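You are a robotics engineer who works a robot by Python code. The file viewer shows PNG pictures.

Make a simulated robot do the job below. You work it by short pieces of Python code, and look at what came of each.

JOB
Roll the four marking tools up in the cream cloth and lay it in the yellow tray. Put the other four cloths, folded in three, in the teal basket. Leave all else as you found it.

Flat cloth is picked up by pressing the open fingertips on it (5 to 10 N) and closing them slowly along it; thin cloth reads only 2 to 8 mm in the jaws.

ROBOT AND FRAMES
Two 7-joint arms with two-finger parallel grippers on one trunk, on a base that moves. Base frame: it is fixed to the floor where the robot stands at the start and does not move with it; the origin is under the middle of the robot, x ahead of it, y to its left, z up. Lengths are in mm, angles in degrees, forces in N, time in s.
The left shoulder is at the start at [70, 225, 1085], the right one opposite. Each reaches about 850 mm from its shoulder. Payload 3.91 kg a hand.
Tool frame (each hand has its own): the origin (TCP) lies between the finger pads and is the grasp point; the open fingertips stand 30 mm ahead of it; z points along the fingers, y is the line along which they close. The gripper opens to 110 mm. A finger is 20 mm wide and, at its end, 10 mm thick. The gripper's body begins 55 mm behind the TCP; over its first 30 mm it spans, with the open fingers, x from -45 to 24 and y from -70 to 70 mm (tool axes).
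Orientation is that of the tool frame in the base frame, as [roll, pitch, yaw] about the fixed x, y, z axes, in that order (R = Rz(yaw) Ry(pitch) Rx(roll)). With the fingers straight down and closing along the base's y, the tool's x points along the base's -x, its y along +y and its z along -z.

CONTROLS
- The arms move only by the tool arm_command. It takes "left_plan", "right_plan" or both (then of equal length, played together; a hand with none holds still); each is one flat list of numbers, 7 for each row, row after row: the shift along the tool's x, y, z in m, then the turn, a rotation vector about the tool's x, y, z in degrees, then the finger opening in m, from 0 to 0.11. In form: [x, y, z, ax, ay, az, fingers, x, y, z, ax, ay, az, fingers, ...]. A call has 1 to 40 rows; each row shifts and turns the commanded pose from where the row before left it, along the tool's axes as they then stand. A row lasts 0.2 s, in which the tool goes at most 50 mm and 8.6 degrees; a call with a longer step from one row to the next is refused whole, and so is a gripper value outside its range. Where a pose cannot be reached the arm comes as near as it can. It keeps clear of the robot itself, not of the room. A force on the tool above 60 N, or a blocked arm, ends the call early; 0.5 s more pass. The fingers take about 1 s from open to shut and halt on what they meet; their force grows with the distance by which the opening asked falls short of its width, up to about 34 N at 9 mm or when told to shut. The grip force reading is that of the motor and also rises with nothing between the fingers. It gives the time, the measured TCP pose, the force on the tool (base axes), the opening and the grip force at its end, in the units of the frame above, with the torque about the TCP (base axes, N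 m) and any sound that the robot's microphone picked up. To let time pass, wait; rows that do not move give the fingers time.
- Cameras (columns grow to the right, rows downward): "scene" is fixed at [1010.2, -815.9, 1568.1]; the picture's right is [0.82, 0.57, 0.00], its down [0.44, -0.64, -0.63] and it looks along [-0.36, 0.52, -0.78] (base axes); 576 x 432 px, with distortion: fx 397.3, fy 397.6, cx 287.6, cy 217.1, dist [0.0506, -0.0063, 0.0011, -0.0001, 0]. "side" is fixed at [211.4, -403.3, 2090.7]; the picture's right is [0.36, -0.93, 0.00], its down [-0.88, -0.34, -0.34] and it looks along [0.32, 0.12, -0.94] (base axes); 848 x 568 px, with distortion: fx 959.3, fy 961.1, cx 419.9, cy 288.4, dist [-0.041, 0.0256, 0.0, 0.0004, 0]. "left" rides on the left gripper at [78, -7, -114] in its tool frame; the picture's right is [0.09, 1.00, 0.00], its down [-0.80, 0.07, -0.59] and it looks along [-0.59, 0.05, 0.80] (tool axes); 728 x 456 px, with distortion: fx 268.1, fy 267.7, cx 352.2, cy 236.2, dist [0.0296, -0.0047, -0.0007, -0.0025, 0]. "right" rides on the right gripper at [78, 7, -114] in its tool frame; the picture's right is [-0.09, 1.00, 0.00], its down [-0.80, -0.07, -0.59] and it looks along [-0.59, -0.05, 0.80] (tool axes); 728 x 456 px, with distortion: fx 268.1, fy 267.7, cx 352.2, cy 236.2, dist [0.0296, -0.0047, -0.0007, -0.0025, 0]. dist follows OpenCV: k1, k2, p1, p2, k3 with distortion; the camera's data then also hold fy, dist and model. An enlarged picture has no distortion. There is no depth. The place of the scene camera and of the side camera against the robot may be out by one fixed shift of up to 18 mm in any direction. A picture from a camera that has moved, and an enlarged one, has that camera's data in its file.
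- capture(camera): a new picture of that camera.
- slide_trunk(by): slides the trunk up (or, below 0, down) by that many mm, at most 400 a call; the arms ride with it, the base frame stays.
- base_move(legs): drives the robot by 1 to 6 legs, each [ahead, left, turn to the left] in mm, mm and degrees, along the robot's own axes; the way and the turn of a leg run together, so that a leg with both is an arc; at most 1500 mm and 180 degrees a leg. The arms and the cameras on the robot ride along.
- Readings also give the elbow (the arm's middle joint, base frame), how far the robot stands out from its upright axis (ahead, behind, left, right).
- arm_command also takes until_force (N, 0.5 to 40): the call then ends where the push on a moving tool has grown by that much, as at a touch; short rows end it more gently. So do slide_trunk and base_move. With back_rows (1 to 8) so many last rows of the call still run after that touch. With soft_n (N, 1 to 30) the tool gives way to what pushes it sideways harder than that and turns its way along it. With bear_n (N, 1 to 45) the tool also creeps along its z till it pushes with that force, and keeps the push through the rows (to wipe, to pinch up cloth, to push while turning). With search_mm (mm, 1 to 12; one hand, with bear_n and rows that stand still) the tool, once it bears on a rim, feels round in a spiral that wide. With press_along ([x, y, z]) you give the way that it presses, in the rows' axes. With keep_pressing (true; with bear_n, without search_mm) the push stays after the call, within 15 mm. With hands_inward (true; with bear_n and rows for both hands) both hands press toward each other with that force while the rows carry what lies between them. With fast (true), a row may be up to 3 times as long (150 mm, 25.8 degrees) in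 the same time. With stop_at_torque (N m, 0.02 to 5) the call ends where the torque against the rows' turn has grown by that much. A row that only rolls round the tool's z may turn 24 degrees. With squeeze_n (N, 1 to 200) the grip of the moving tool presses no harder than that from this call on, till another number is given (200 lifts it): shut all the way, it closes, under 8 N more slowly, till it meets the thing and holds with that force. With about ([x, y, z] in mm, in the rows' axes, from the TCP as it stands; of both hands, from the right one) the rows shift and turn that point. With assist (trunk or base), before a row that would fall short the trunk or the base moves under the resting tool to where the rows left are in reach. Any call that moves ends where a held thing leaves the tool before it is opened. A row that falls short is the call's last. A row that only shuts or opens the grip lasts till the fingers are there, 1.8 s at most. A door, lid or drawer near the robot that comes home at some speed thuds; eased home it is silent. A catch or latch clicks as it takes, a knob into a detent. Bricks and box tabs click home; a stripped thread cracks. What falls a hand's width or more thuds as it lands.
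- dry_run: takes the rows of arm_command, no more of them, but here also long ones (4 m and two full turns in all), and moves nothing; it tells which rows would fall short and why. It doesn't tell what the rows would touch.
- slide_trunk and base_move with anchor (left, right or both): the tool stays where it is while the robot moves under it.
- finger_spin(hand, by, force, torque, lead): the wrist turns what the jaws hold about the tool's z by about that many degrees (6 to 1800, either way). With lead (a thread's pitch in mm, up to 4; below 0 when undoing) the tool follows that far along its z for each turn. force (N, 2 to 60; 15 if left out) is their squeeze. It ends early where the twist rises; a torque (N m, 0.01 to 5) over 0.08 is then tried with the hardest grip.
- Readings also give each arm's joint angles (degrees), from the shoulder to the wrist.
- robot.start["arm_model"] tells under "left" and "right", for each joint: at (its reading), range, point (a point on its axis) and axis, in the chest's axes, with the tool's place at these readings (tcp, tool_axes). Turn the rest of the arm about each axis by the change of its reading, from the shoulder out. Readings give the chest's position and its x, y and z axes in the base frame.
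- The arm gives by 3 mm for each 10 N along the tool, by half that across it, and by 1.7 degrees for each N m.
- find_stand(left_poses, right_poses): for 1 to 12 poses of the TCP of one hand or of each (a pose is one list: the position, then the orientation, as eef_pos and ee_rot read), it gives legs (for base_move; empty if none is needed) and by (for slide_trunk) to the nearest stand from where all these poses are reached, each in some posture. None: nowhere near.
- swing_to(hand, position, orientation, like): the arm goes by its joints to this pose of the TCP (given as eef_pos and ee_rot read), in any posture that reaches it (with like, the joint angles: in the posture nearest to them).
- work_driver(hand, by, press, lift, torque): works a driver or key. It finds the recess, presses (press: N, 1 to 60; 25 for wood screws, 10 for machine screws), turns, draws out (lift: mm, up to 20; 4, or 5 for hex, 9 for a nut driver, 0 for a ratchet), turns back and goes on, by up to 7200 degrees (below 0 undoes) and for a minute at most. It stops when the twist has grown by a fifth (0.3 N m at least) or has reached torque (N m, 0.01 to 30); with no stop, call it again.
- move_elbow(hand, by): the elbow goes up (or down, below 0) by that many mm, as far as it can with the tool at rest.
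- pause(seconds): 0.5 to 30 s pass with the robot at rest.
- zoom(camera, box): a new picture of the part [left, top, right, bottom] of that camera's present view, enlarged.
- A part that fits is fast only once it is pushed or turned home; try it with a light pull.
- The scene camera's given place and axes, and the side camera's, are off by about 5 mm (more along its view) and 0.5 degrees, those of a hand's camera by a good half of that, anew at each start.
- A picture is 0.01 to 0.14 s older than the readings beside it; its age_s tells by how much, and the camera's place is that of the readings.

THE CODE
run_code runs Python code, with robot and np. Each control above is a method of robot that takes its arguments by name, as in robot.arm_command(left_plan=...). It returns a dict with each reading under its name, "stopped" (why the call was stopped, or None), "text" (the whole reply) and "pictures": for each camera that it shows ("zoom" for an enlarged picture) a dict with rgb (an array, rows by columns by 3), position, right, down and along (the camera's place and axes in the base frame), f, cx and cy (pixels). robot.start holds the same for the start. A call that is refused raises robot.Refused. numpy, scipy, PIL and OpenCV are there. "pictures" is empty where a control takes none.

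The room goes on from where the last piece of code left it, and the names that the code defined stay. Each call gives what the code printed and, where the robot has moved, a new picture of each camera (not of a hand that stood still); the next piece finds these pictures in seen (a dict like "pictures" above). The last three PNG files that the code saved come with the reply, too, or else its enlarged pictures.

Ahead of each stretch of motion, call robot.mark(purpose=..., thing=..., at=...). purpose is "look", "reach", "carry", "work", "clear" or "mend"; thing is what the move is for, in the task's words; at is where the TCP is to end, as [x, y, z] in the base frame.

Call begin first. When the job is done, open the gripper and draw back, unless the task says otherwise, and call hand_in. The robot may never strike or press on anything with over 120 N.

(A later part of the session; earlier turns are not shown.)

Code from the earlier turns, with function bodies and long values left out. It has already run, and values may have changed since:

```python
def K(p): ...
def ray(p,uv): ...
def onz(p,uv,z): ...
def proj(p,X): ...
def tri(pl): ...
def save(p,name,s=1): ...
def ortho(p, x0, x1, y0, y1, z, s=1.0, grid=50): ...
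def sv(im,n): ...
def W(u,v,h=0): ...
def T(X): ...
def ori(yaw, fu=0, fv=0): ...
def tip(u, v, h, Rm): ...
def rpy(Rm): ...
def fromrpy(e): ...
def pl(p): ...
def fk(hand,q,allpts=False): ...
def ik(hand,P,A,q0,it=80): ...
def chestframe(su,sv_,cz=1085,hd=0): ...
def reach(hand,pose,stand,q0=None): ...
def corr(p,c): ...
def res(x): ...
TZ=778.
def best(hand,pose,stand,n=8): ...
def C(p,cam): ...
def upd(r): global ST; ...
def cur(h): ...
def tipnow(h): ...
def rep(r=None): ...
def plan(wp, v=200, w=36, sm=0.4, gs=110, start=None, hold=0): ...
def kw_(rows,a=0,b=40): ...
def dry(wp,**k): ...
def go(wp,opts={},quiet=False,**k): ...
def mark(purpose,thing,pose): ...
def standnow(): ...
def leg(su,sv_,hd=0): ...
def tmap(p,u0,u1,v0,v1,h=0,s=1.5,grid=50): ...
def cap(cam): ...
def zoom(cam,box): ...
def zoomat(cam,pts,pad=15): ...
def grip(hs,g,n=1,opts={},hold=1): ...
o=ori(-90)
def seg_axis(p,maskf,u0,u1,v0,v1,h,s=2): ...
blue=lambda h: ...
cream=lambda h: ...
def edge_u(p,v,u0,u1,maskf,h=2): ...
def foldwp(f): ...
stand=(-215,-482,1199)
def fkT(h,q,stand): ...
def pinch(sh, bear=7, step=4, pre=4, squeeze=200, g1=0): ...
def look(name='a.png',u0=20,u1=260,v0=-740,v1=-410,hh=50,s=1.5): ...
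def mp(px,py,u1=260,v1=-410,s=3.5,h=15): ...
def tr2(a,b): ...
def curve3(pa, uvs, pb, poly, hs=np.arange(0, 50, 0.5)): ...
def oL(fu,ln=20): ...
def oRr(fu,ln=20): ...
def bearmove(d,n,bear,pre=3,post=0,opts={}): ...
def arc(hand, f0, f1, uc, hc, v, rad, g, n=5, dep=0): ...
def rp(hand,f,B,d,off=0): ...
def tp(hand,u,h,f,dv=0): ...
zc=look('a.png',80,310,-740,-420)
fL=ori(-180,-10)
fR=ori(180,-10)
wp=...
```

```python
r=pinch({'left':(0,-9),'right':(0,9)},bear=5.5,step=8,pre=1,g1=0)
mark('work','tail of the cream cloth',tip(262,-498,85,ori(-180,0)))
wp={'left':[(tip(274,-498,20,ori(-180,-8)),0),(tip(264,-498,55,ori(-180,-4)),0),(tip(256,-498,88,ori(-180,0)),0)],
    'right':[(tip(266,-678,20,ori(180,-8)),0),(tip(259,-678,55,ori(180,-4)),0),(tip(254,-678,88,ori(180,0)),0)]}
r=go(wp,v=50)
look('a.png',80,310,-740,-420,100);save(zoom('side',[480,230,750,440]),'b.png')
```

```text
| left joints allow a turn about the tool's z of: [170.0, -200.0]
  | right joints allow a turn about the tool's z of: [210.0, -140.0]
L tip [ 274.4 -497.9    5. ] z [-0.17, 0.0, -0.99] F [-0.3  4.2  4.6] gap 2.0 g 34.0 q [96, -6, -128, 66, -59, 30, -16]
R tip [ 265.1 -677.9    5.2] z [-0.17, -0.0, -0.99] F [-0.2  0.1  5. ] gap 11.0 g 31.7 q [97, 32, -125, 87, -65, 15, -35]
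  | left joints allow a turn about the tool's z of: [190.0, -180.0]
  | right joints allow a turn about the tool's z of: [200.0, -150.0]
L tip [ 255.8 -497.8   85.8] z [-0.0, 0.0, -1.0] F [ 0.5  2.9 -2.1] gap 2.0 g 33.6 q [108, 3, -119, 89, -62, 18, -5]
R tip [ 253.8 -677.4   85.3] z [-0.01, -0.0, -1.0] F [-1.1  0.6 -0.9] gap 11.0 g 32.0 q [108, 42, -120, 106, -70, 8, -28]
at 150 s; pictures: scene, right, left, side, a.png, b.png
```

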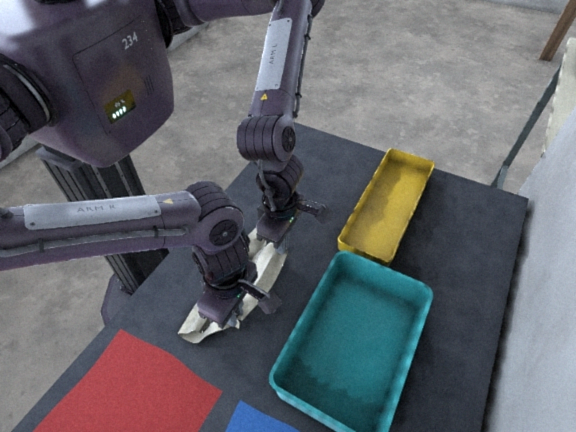

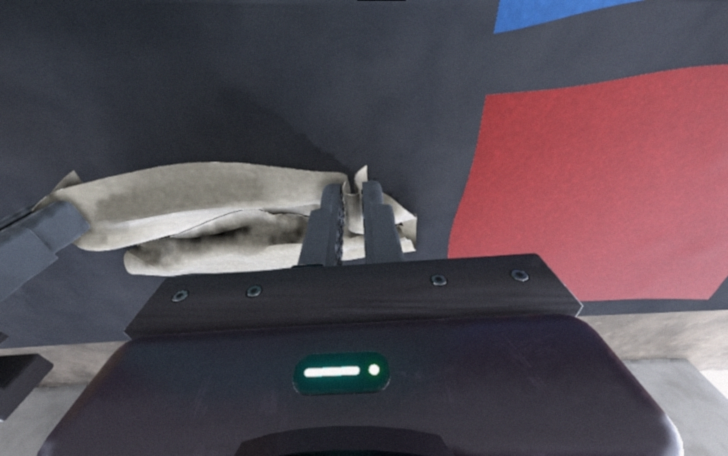

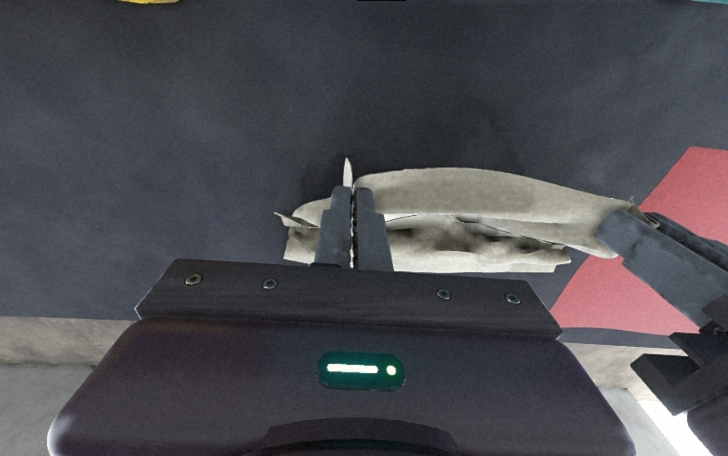

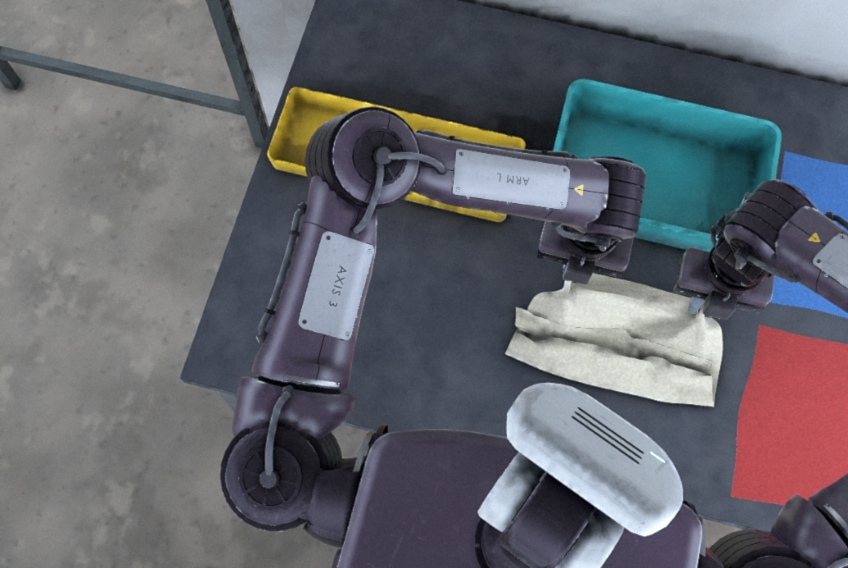

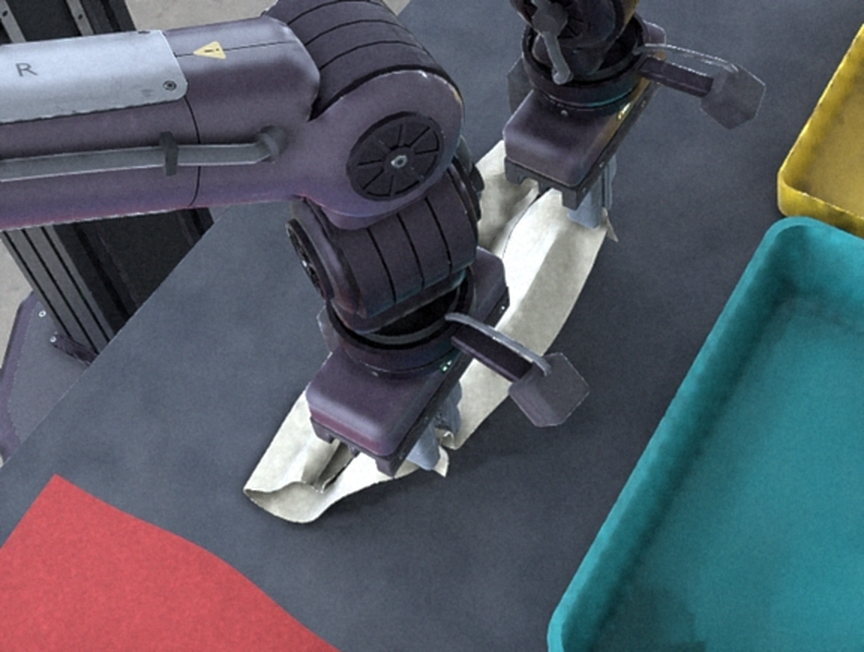

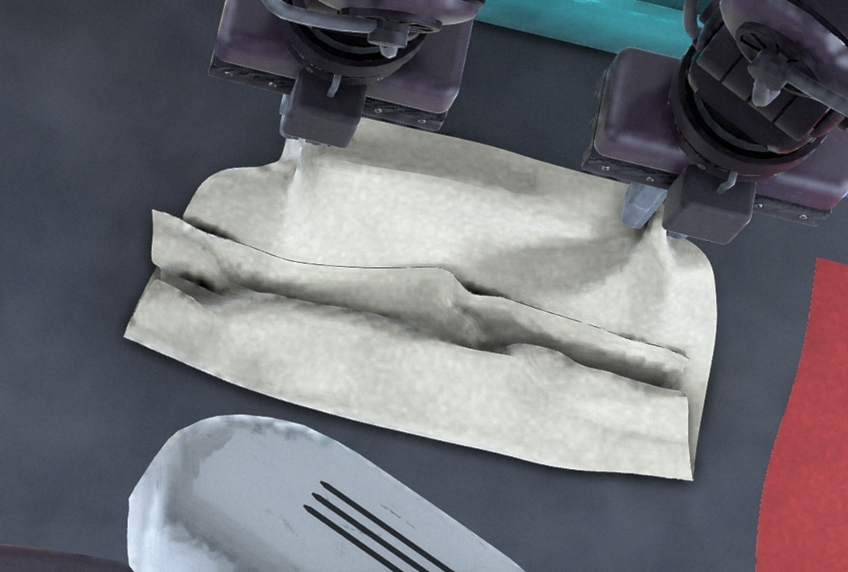

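```python
mark('work','tail of the cream cloth',tip(250,-498,125,ori(-180,3)))
wp={'left':[(tip(250,-497,125,ori(-180,3)),0)],'right':[(tip(250,-678,125,ori(180,3)),0)]}
r=go(wp,v=35)
look('a.png',80,310,-740,-420,100);save(zoom('side',[480,230,750,440]),'b.png')
```

```text
| left joints allow a turn about the tool's z of: [190.0, -180.0]
  | right joints allow a turn about the tool's z of: [200.0, -150.0]
L tip [ 250.3 -497.5  124.6] z [0.05, -0.0, -1.0] F [ 0.9  3.5 -1.6] gap 2.0 g 33.9 q [112, 6, -116, 94, -65, 17, -2]
R tip [ 250.1 -678.   124. ] z [0.06, -0.0, -1.0] F [-0.6  1.6 -0.5] gap 11.0 g 32.0 q [114, 45, -119, 112, -72, 8, -25]
at 152 s; pictures: scene, right, left, side, a.png, b.png
```

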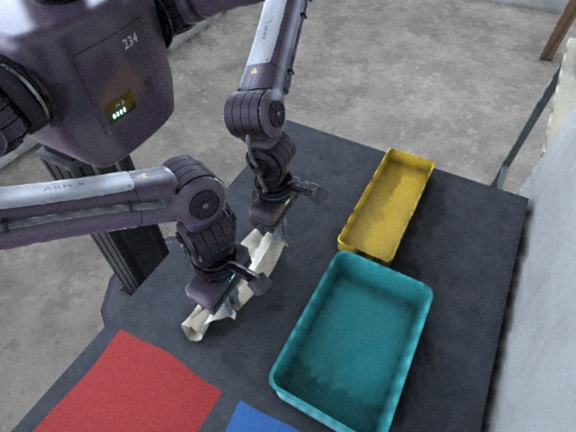

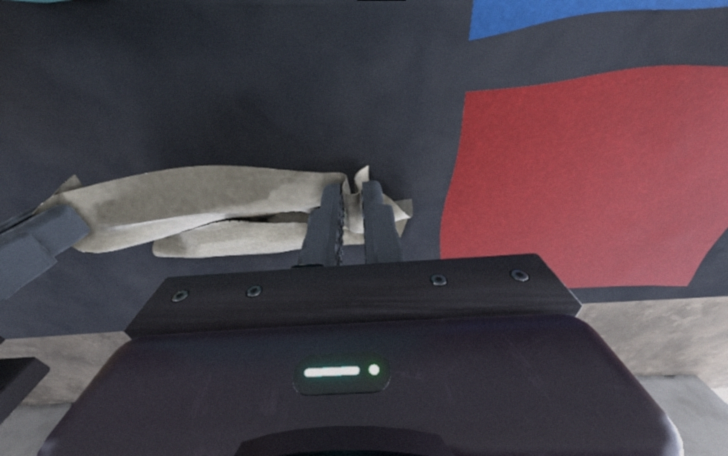

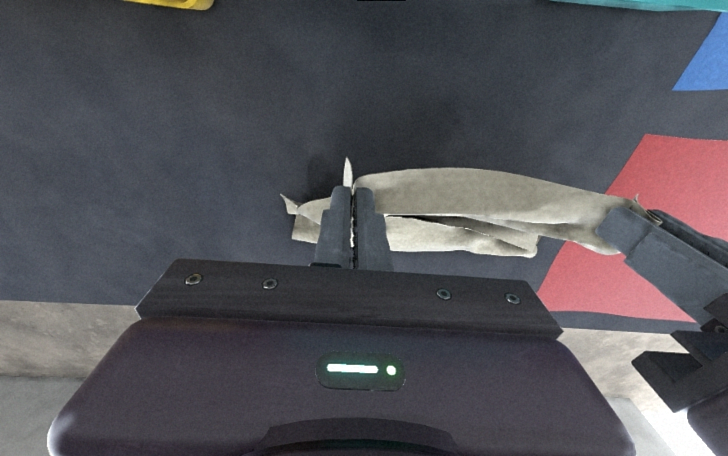

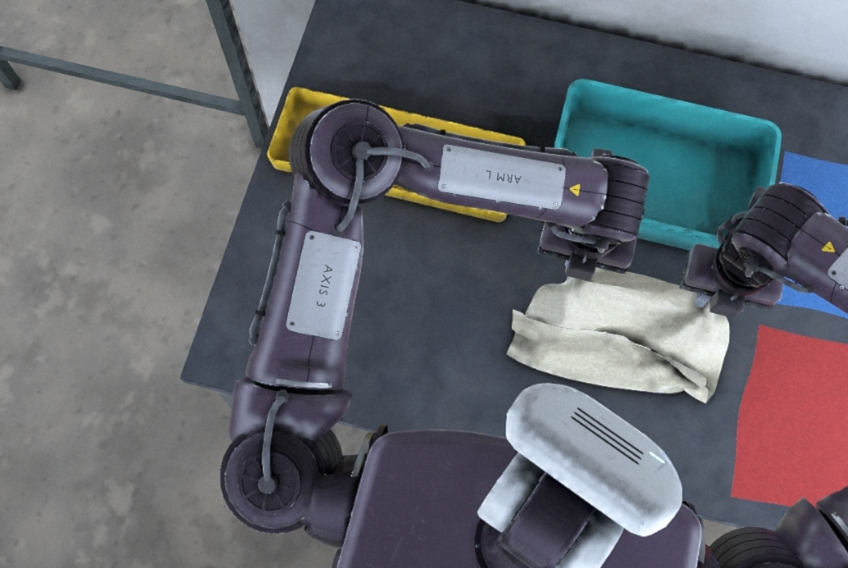

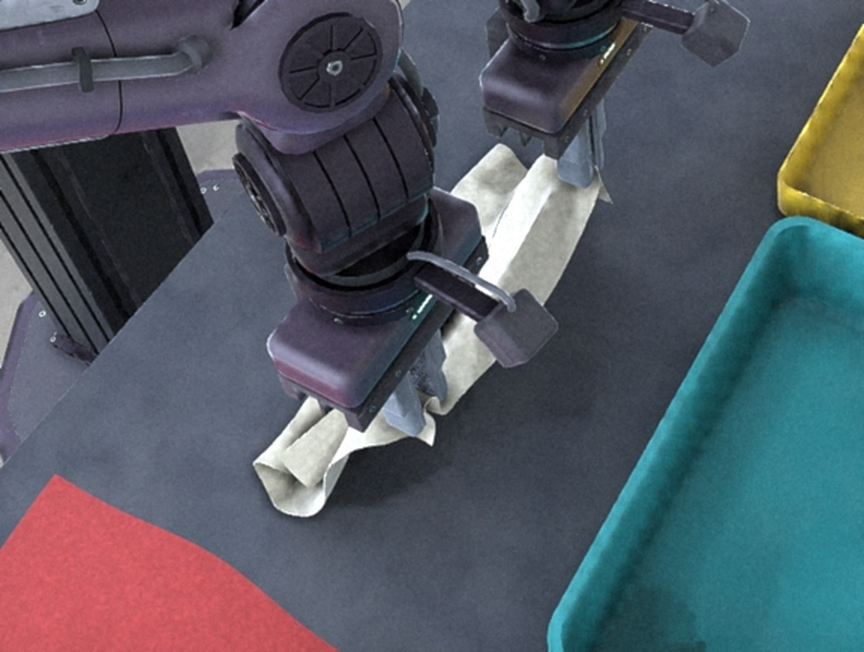

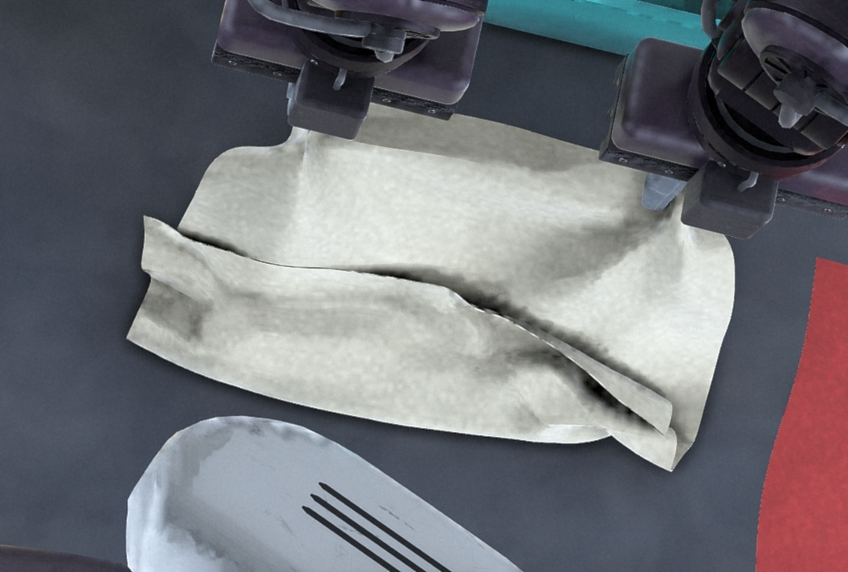

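```python
mark('work','tail of the cream cloth',tip(256,-498,145,ori(-180,5)))
wp={'left':[(tip(255,-497,146,ori(-180,5)),0)],'right':[(tip(255,-678,143,ori(180,5)),0)]}
r=go(wp,v=30)
look('a.png',80,310,-740,-420,100);save(zoom('side',[480,230,750,440]),'b.png')
```

```text
| left joints allow a turn about the tool's z of: [190.0, -180.0]
  | right joints allow a turn about the tool's z of: [200.0, -150.0]
L tip [ 254.  -497.2  146.3] z [0.08, 0.01, -1.0] F [-1.2  4.  -1.3] gap 2.0 g 33.8 q [115, 6, -115, 95, -66, 18, -1]
R tip [ 254.6 -677.6  143.3] z [0.09, 0.0, -1.0] F [0.7 0.  0.2] gap 11.0 g 31.5 q [116, 46, -118, 113, -73, 8, -25]
at 154 s; pictures: scene, right, left, side, a.png, b.png
```

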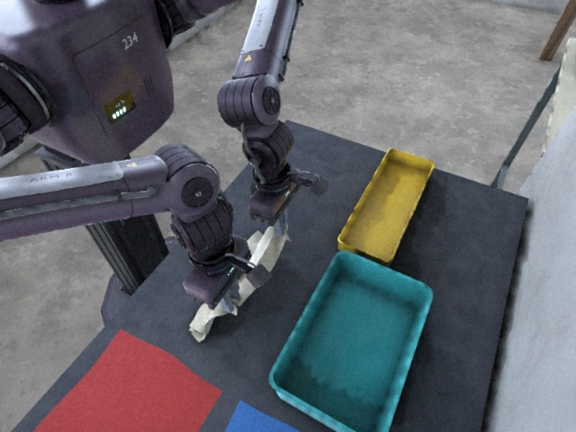

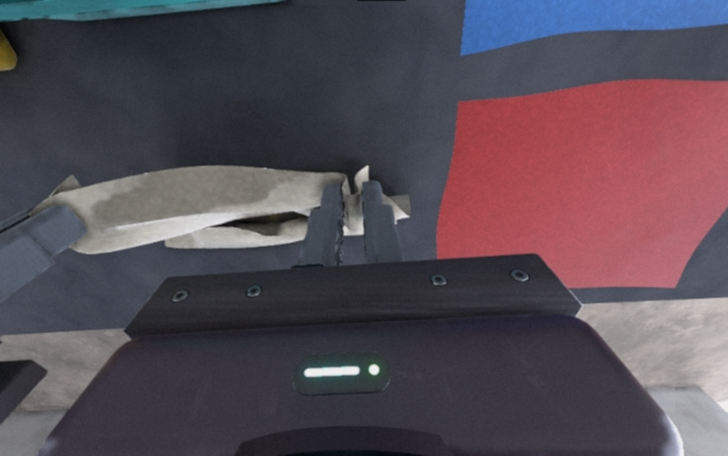

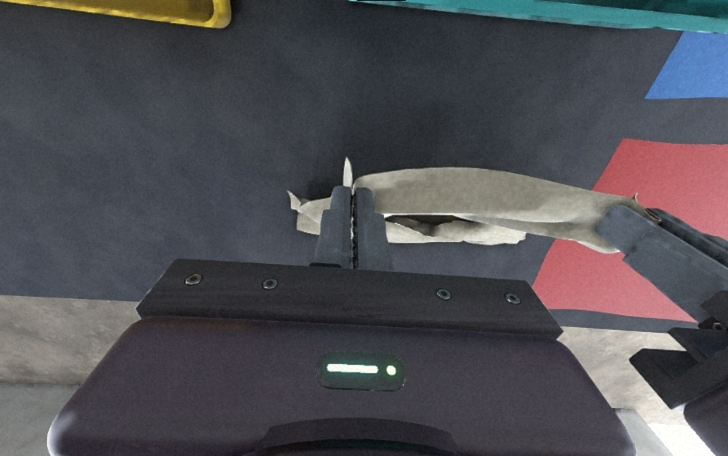

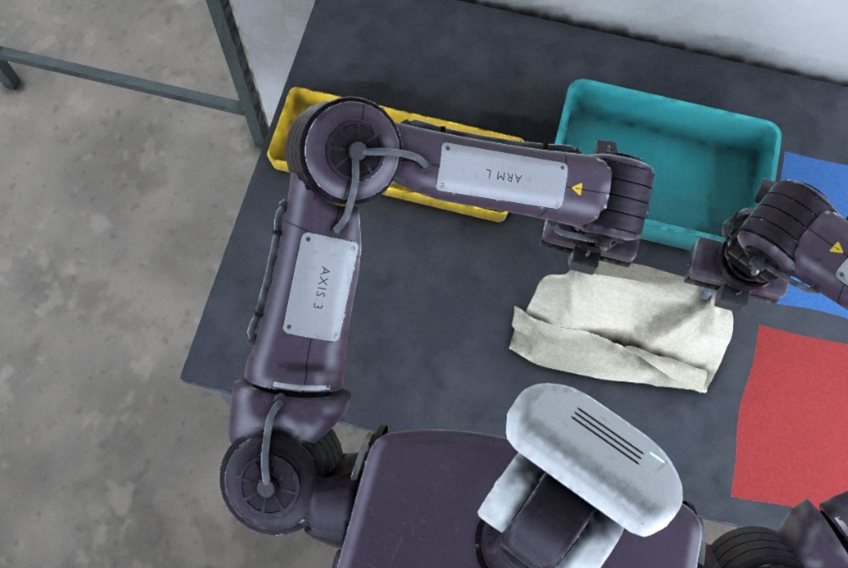

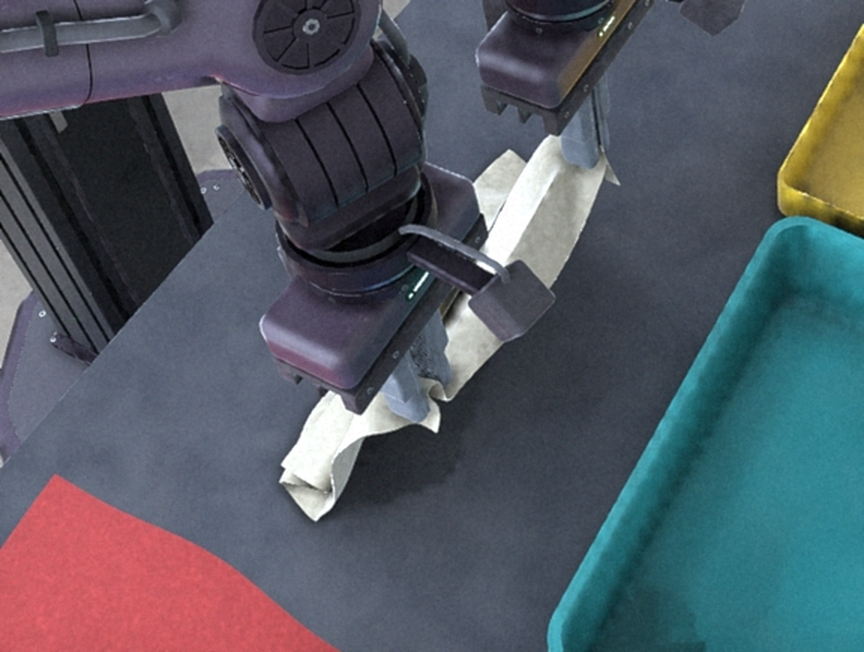

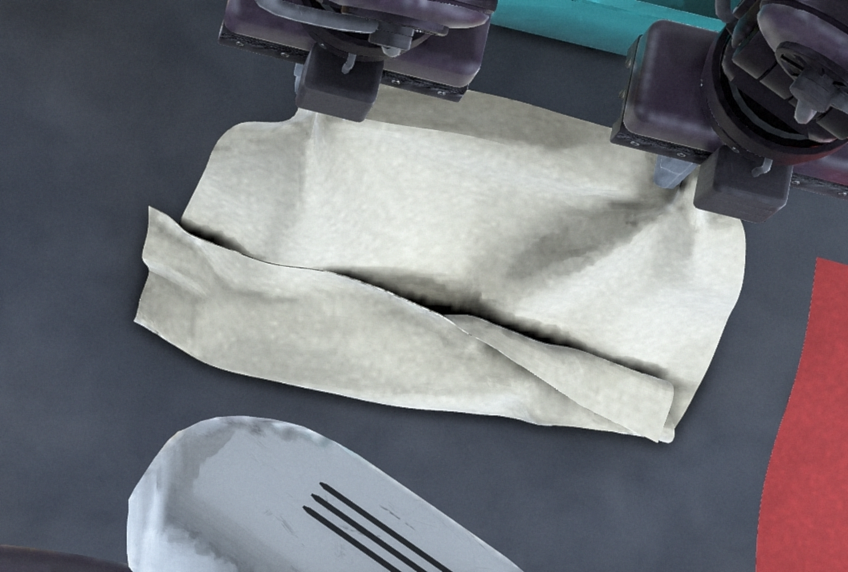

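```python
def wrapwp(du,fs):
    pts=[(215,152),(165,150),(118,125),(82,82),(64,40),(62,16)]
    return {'left':[(tip(u+du,-497,h,ori(-180,f)),0) for (u,h),f in zip(pts,fs)],'right':[(tip(u+du,-678,h,ori(180,f)),0) for (u,h),f in zip(pts,fs)]}
dry(wrapwp(0,[5,5,0,0,5,10]),v=90)
dry(wrapwp(0,[5,0,-5,-8,-3,0]),v=90)
dry(wrapwp(20,[5,5,0,0,5,10]),v=90)
z=zoom('side',[490,250,740,430]);print(T(onz(z,[(330,420),(450,440),(560,450)],TZ+15)));save(z,'a.png')
```

```text
dry 17 rows: every row is in reach
dry 17 rows: every row is in reach
dry 16 rows: every row is in reach
[[ 134.3 -554.7   15. ]
 [ 139.  -607.4   15. ]
 [ 146.9 -654.8   15. ]]
at 154 s; pictures: scene, side, a.png
```

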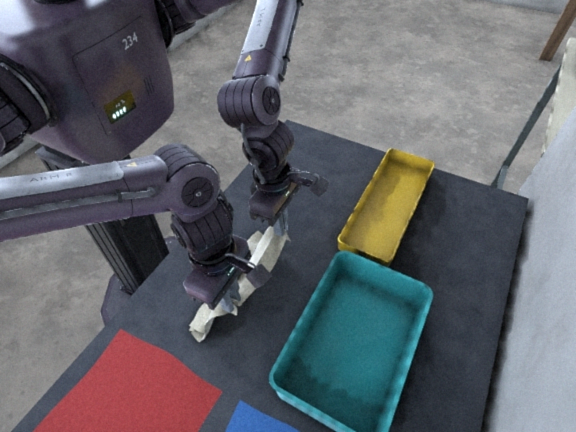

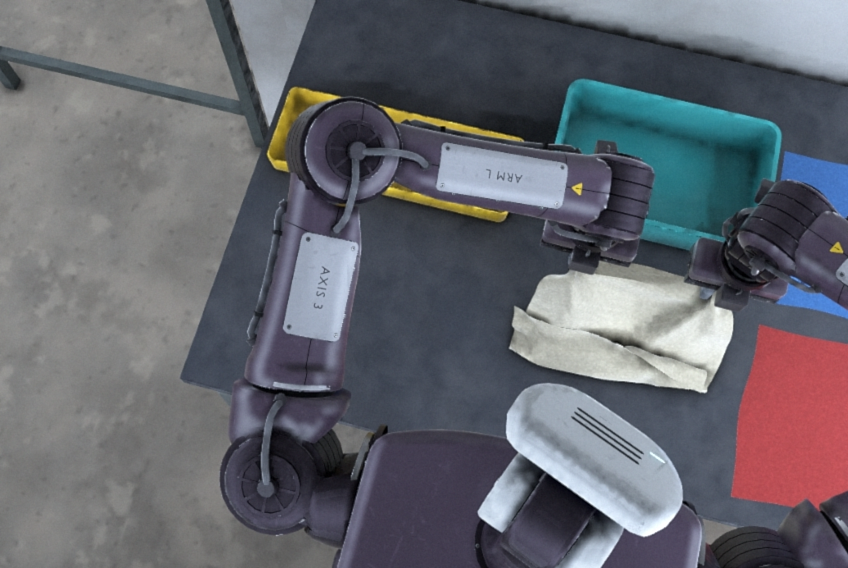

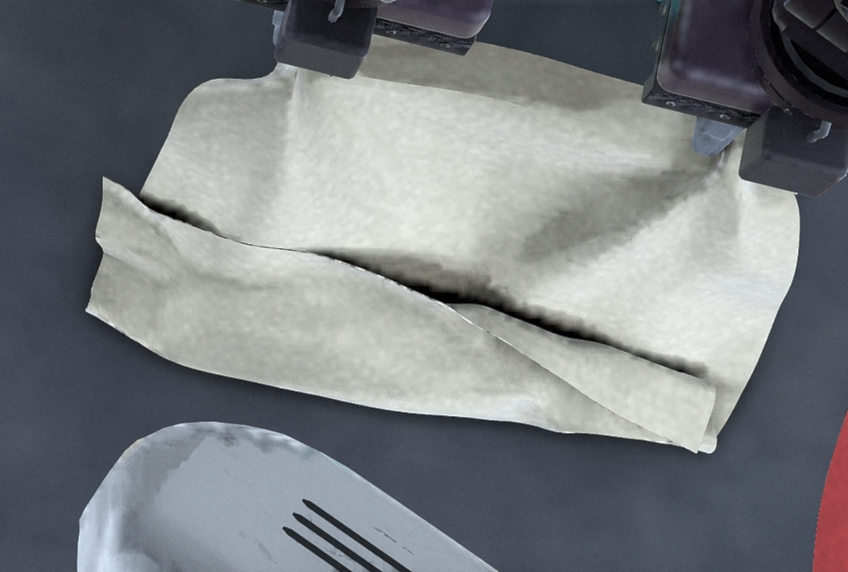

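```python
pts=[(215,155),(165,155),(114,132),(75,90),(57,45),(53,15)];fs=[5,5,2,0,6,14]
wp={'left':[(tip(u,-497,h,ori(-180,f)),0) for (u,h),f in zip(pts,fs)],'right':[(tip(u+4,-678,h,ori(180,f)),0) for (u,h),f in zip(pts,fs)]}
d=dry(wp,v=90)
if 'every row' in d['text']:
    mark('work','tail of the cream cloth round the tools',wp['left'][-1][0])
    r=go(wp,v=90)
    look('a.png',20,260,-740,-420,60)
```

```text
dry 18 rows: every row is in reach
  | left joints allow a turn about the tool's z of: [90.0, -140.0]
  | right joints allow a turn about the tool's z of: [190.0, -150.0]
L tip [  53.9 -496.5   14.3] z [0.24, -0.01, -0.97] F [ 2.   3.1 -0.4] gap 2.0 g 34.1 q [101, -10, -121, 124, -65, -20, 39]
R tip [  57.7 -679.3   15. ] z [0.24, -0.0, -0.97] F [ 0.3  1.1 -0.3] gap 11.0 g 32.4 q [59, 65, -94, 144, -76, -47, -16]
at 158 s; pictures: scene, right, left, side, a.png
```

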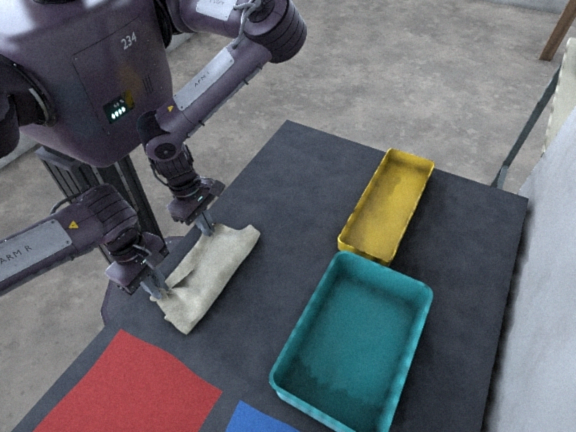

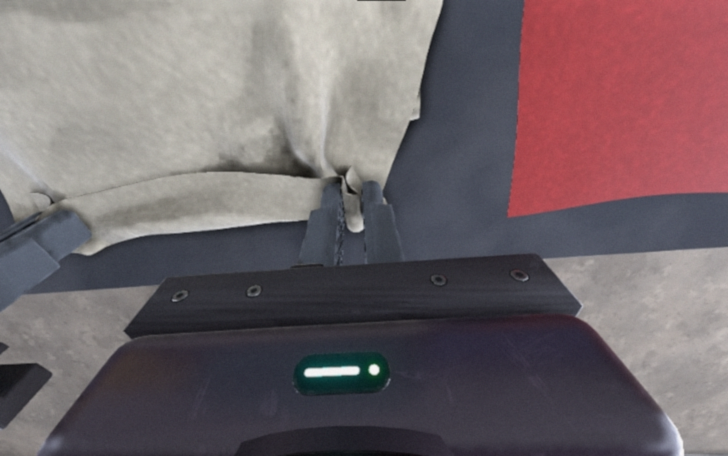

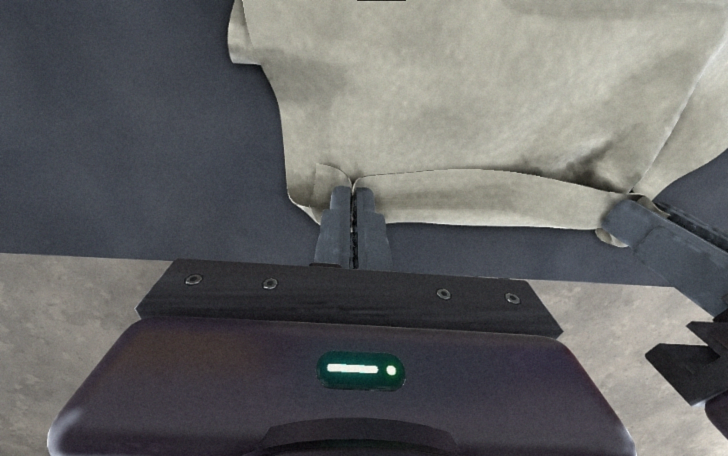

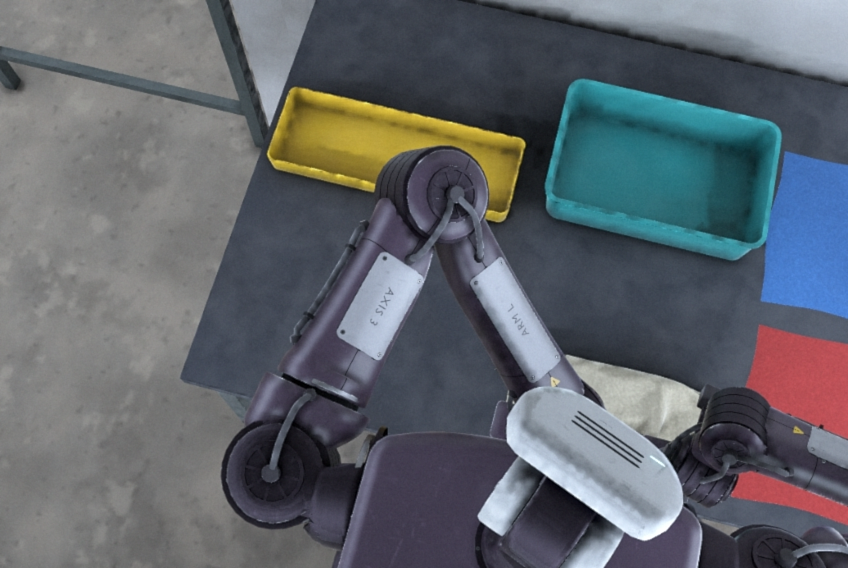

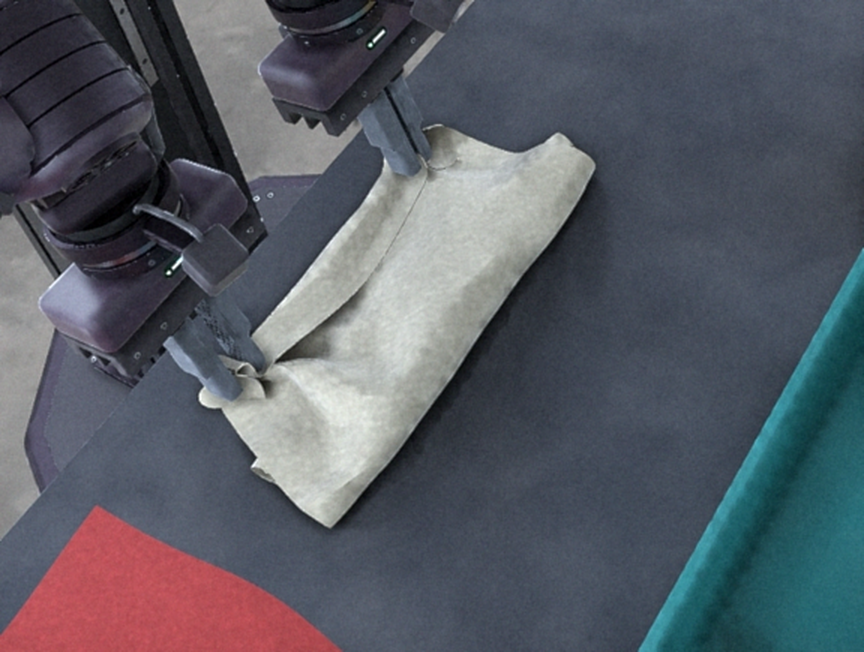

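```python
mark('clear','tail of the cream cloth',tip(55,-485,50,ori(-180,5)))
wp={'left':[(tip(52,-486,15,ori(-180,14)),46,40),(tip(62,-486,60,ori(-175,6)),50,100)],'right':[(tip(56,-690,16,ori(180,14)),50,40),(tip(75,-700,60,ori(175,2)),50,100)]}
r=go(wp,gs=70,quiet=True)
mark('reach','roll of the cream cloth',tip(145,-580,75,o))
wp={'left':[(tip(145,-580,75,o),78)],'right':[(tip(190,-860,150,ori(150,0)),60)]}
r=go(wp,v=150,w=40)
zc=look('a.png',20,260,-740,-420,60);sv(tmap(zc,0,230,-760,-400,10,2.5,20),'b.png')
```

```text
| left joints allow a turn about the tool's z of: [140.0, -70.0]
  | right joints allow a turn about the tool's z of: [190.0, -140.0]
L tip [ 144.8 -581.3   74.6] z [0.0, 0.0, -1.0] F [ 0.4  2.2 -0.8] gap 78.3 g 0.1 q [101, -7, -109, 95, -69, 9, 102]
R tip [ 190.  -860.4  150. ] z [0.0, 0.0, -1.0] F [-1.2  1.  -0.1] gap 60.0 g 0.0 q [138, 76, -138, 114, -84, 9, -25]
at 163 s; pictures: scene, right, left, side, a.png, b.png
```

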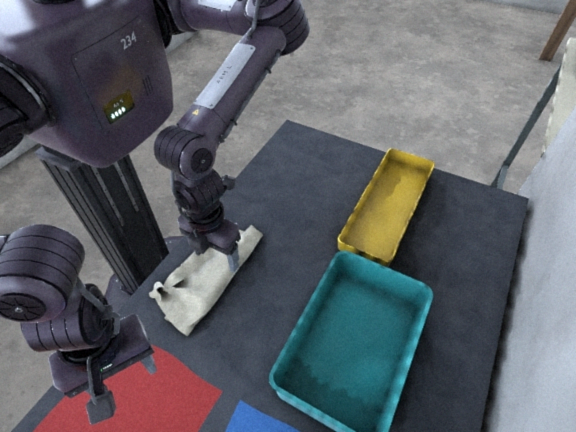

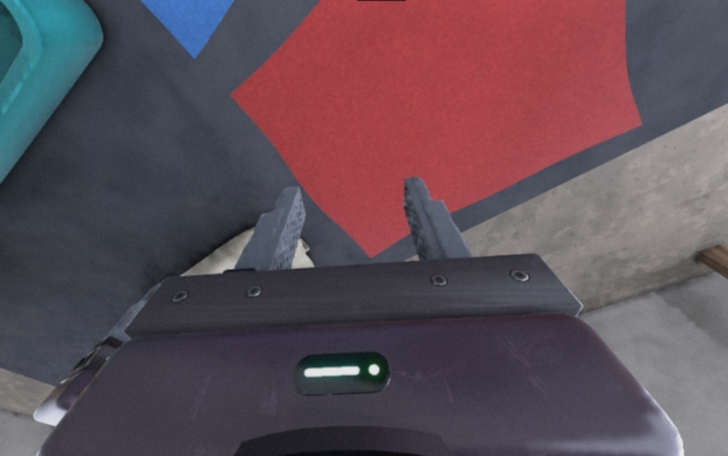

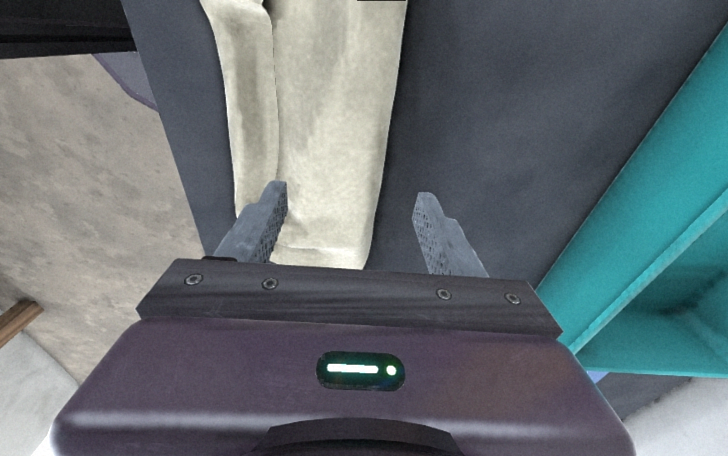

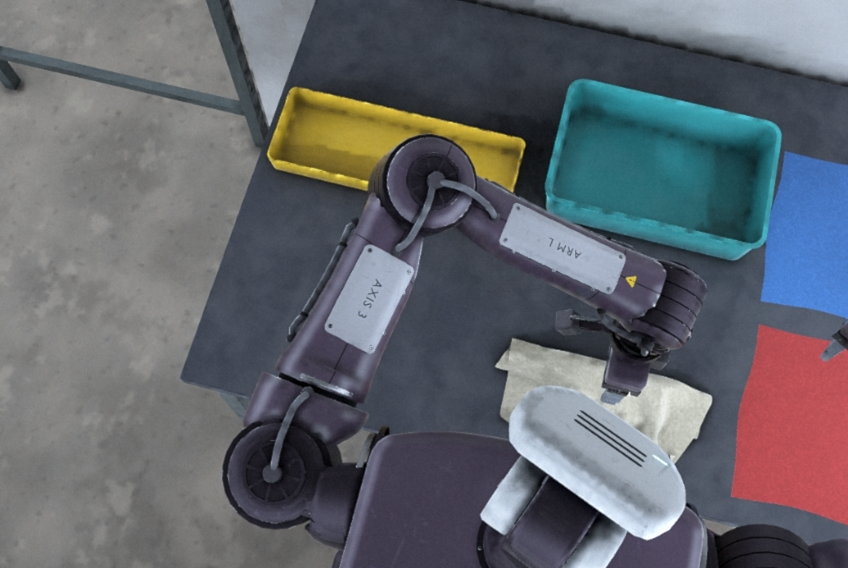

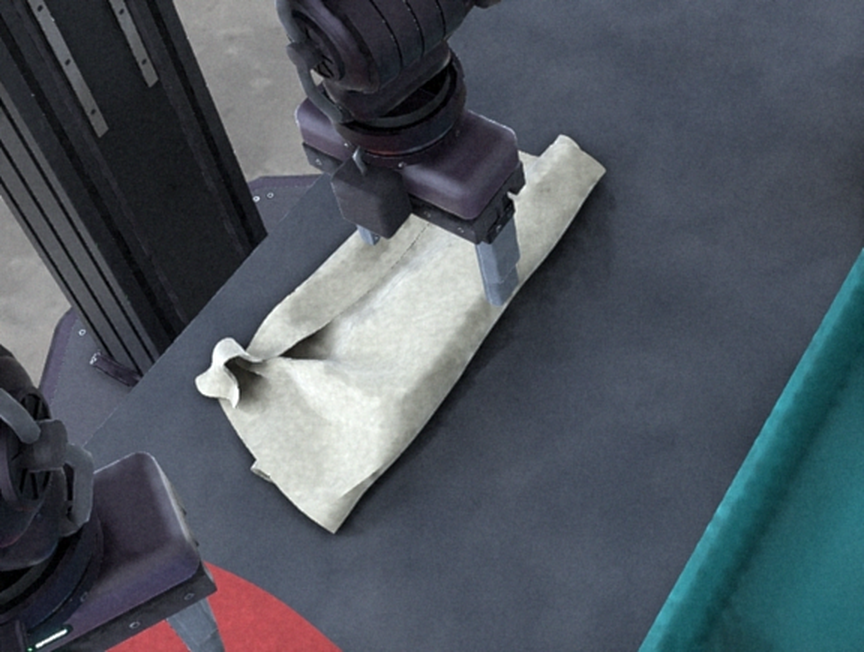

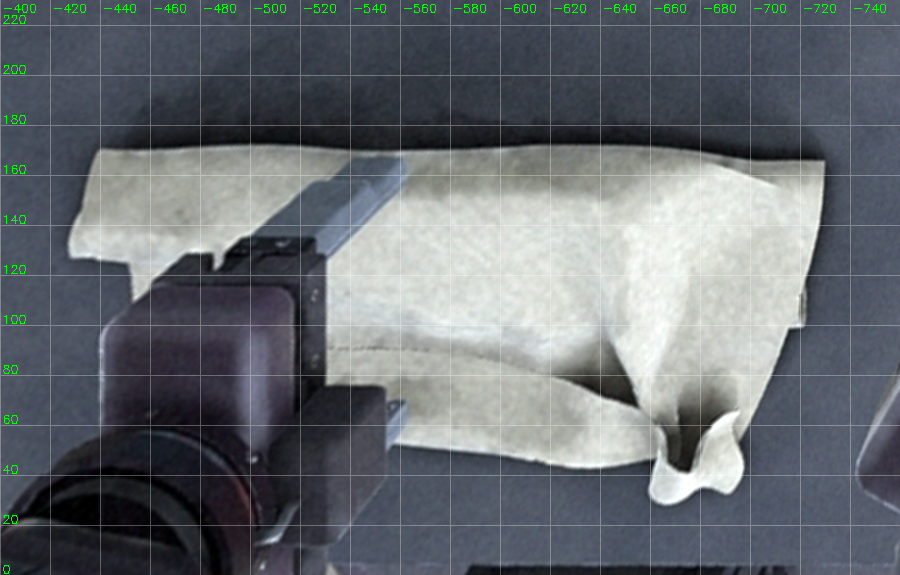

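```python
mark('reach','roll of the cream cloth',tip(140,-580,5.5,o))
r=go({'left':[(tip(140,-579,30,o),78,90),(tip(140,-579,5.8,o),78,50)]})
r=grip('left',0,opts=dict(squeeze_n=16),hold=2);rep(r)
zc=look('a.png',20,260,-740,-420,60);save(zoom('left',[200,0,530,290]),'b.png')
```

```text
| left joints allow a turn about the tool's z of: [100.0, -80.0]
L tip [ 139.8 -578.7    5.7] z [-0.0, 0.0, -1.0] F [1.3 3.9 0.1] gap 78.3 g 0.2 q [95, -10, -116, 91, -63, 4, 100]
R tip [ 190.1 -859.9  150.1] z [0.01, 0.0, -1.0] F [-0.6  1.5 -0.2] gap 60.0 g 0.0 q [138, 76, -138, 114, -84, 9, -25]
  | left joints allow a turn about the tool's z of: [100.0, -80.0]
L tip [ 139.  -579.5    8.6] z [-0.01, -0.01, -1.0] F [-0.2  1.9  6.7] gap 19.7 g 17.2 q [95, -9, -116, 92, -63, 4, 100]
R tip [ 189.8 -860.   150.2] z [0.01, 0.0, -1.0] F [-0.9  1.  -0.3] gap 60.0 g 0.0 q [138, 76, -138, 114, -84, 9, -25]
at 170 s; pictures: scene, left, side, a.png, b.png
```

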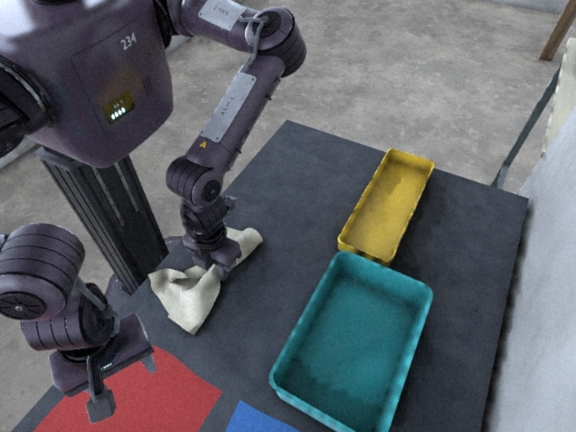

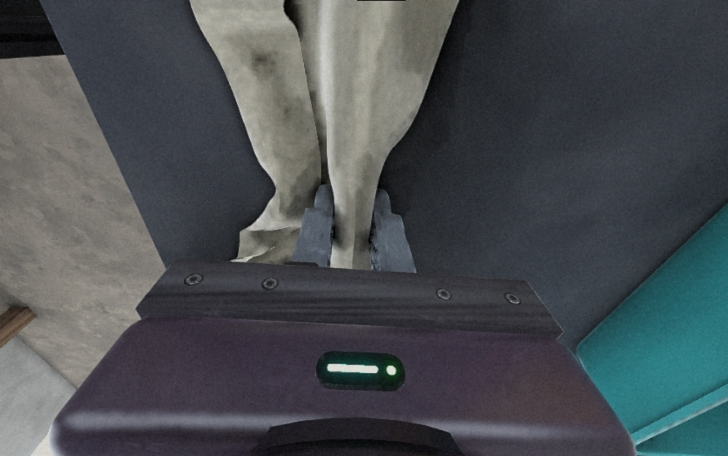

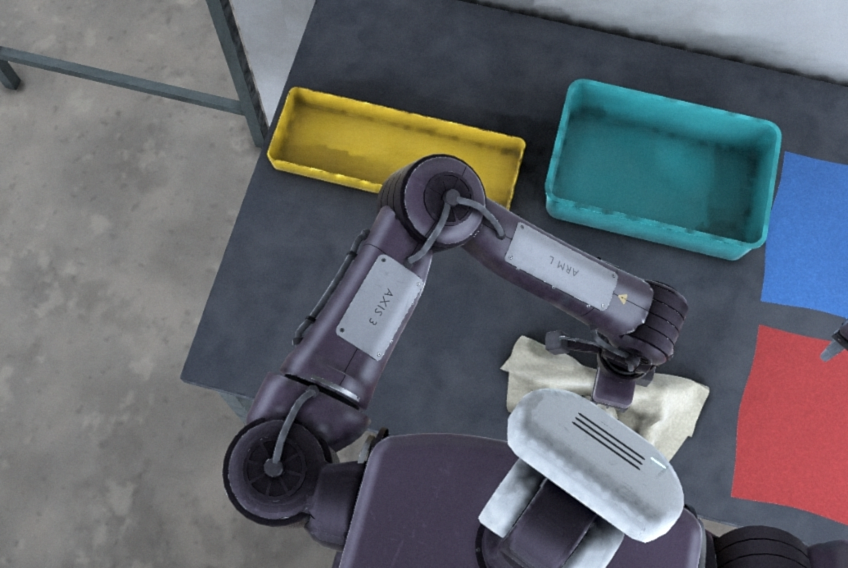

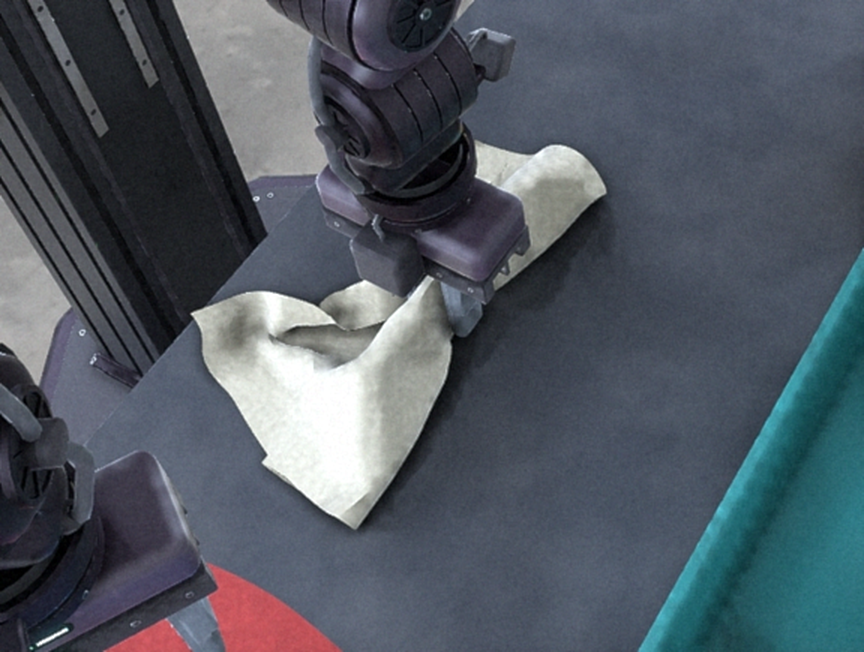

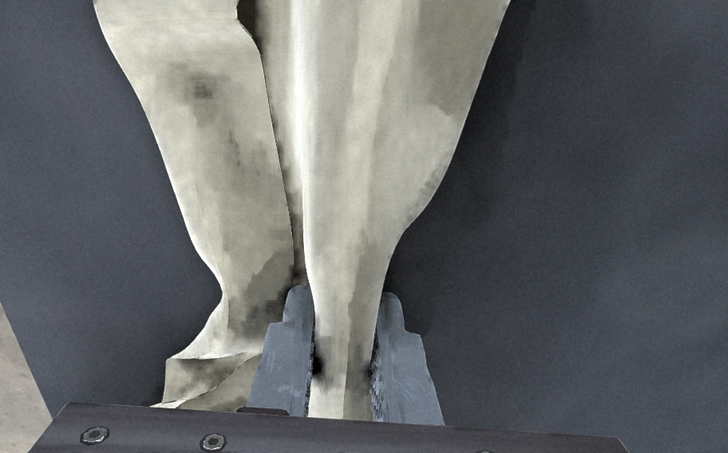

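```python
mark('carry','roll of the cream cloth',tip(200,-560,105,o))
r=go({'left':[(tip(141,-579,45,o),0,45),(tip(165,-572,85,o),0,70),(tip(205,-555,108,o),0,70)]})
zc=look('a.png',100,300,-740,-400,120);save(zoom('left',[200,0,530,290]),'b.png');save(zoom('side',[450,230,750,440]),'c.png')
```

```text
| left joints allow a turn about the tool's z of: [170.0, -80.0]
L tip [ 205.4 -555.5  105.9] z [0.01, 0.01, -1.0] F [ 1.2  3.4 -2.1] gap 17.7 g 13.7 q [106, -3, -110, 90, -70, 15, 93]
R tip [ 190.2 -860.   150.4] z [0.01, 0.0, -1.0] F [-0.5  0.9 -0.3] gap 60.0 g 0.1 q [138, 76, -138, 114, -84, 9, -25]
at 174 s; pictures: scene, left, side, a.png, b.png, c.png
```

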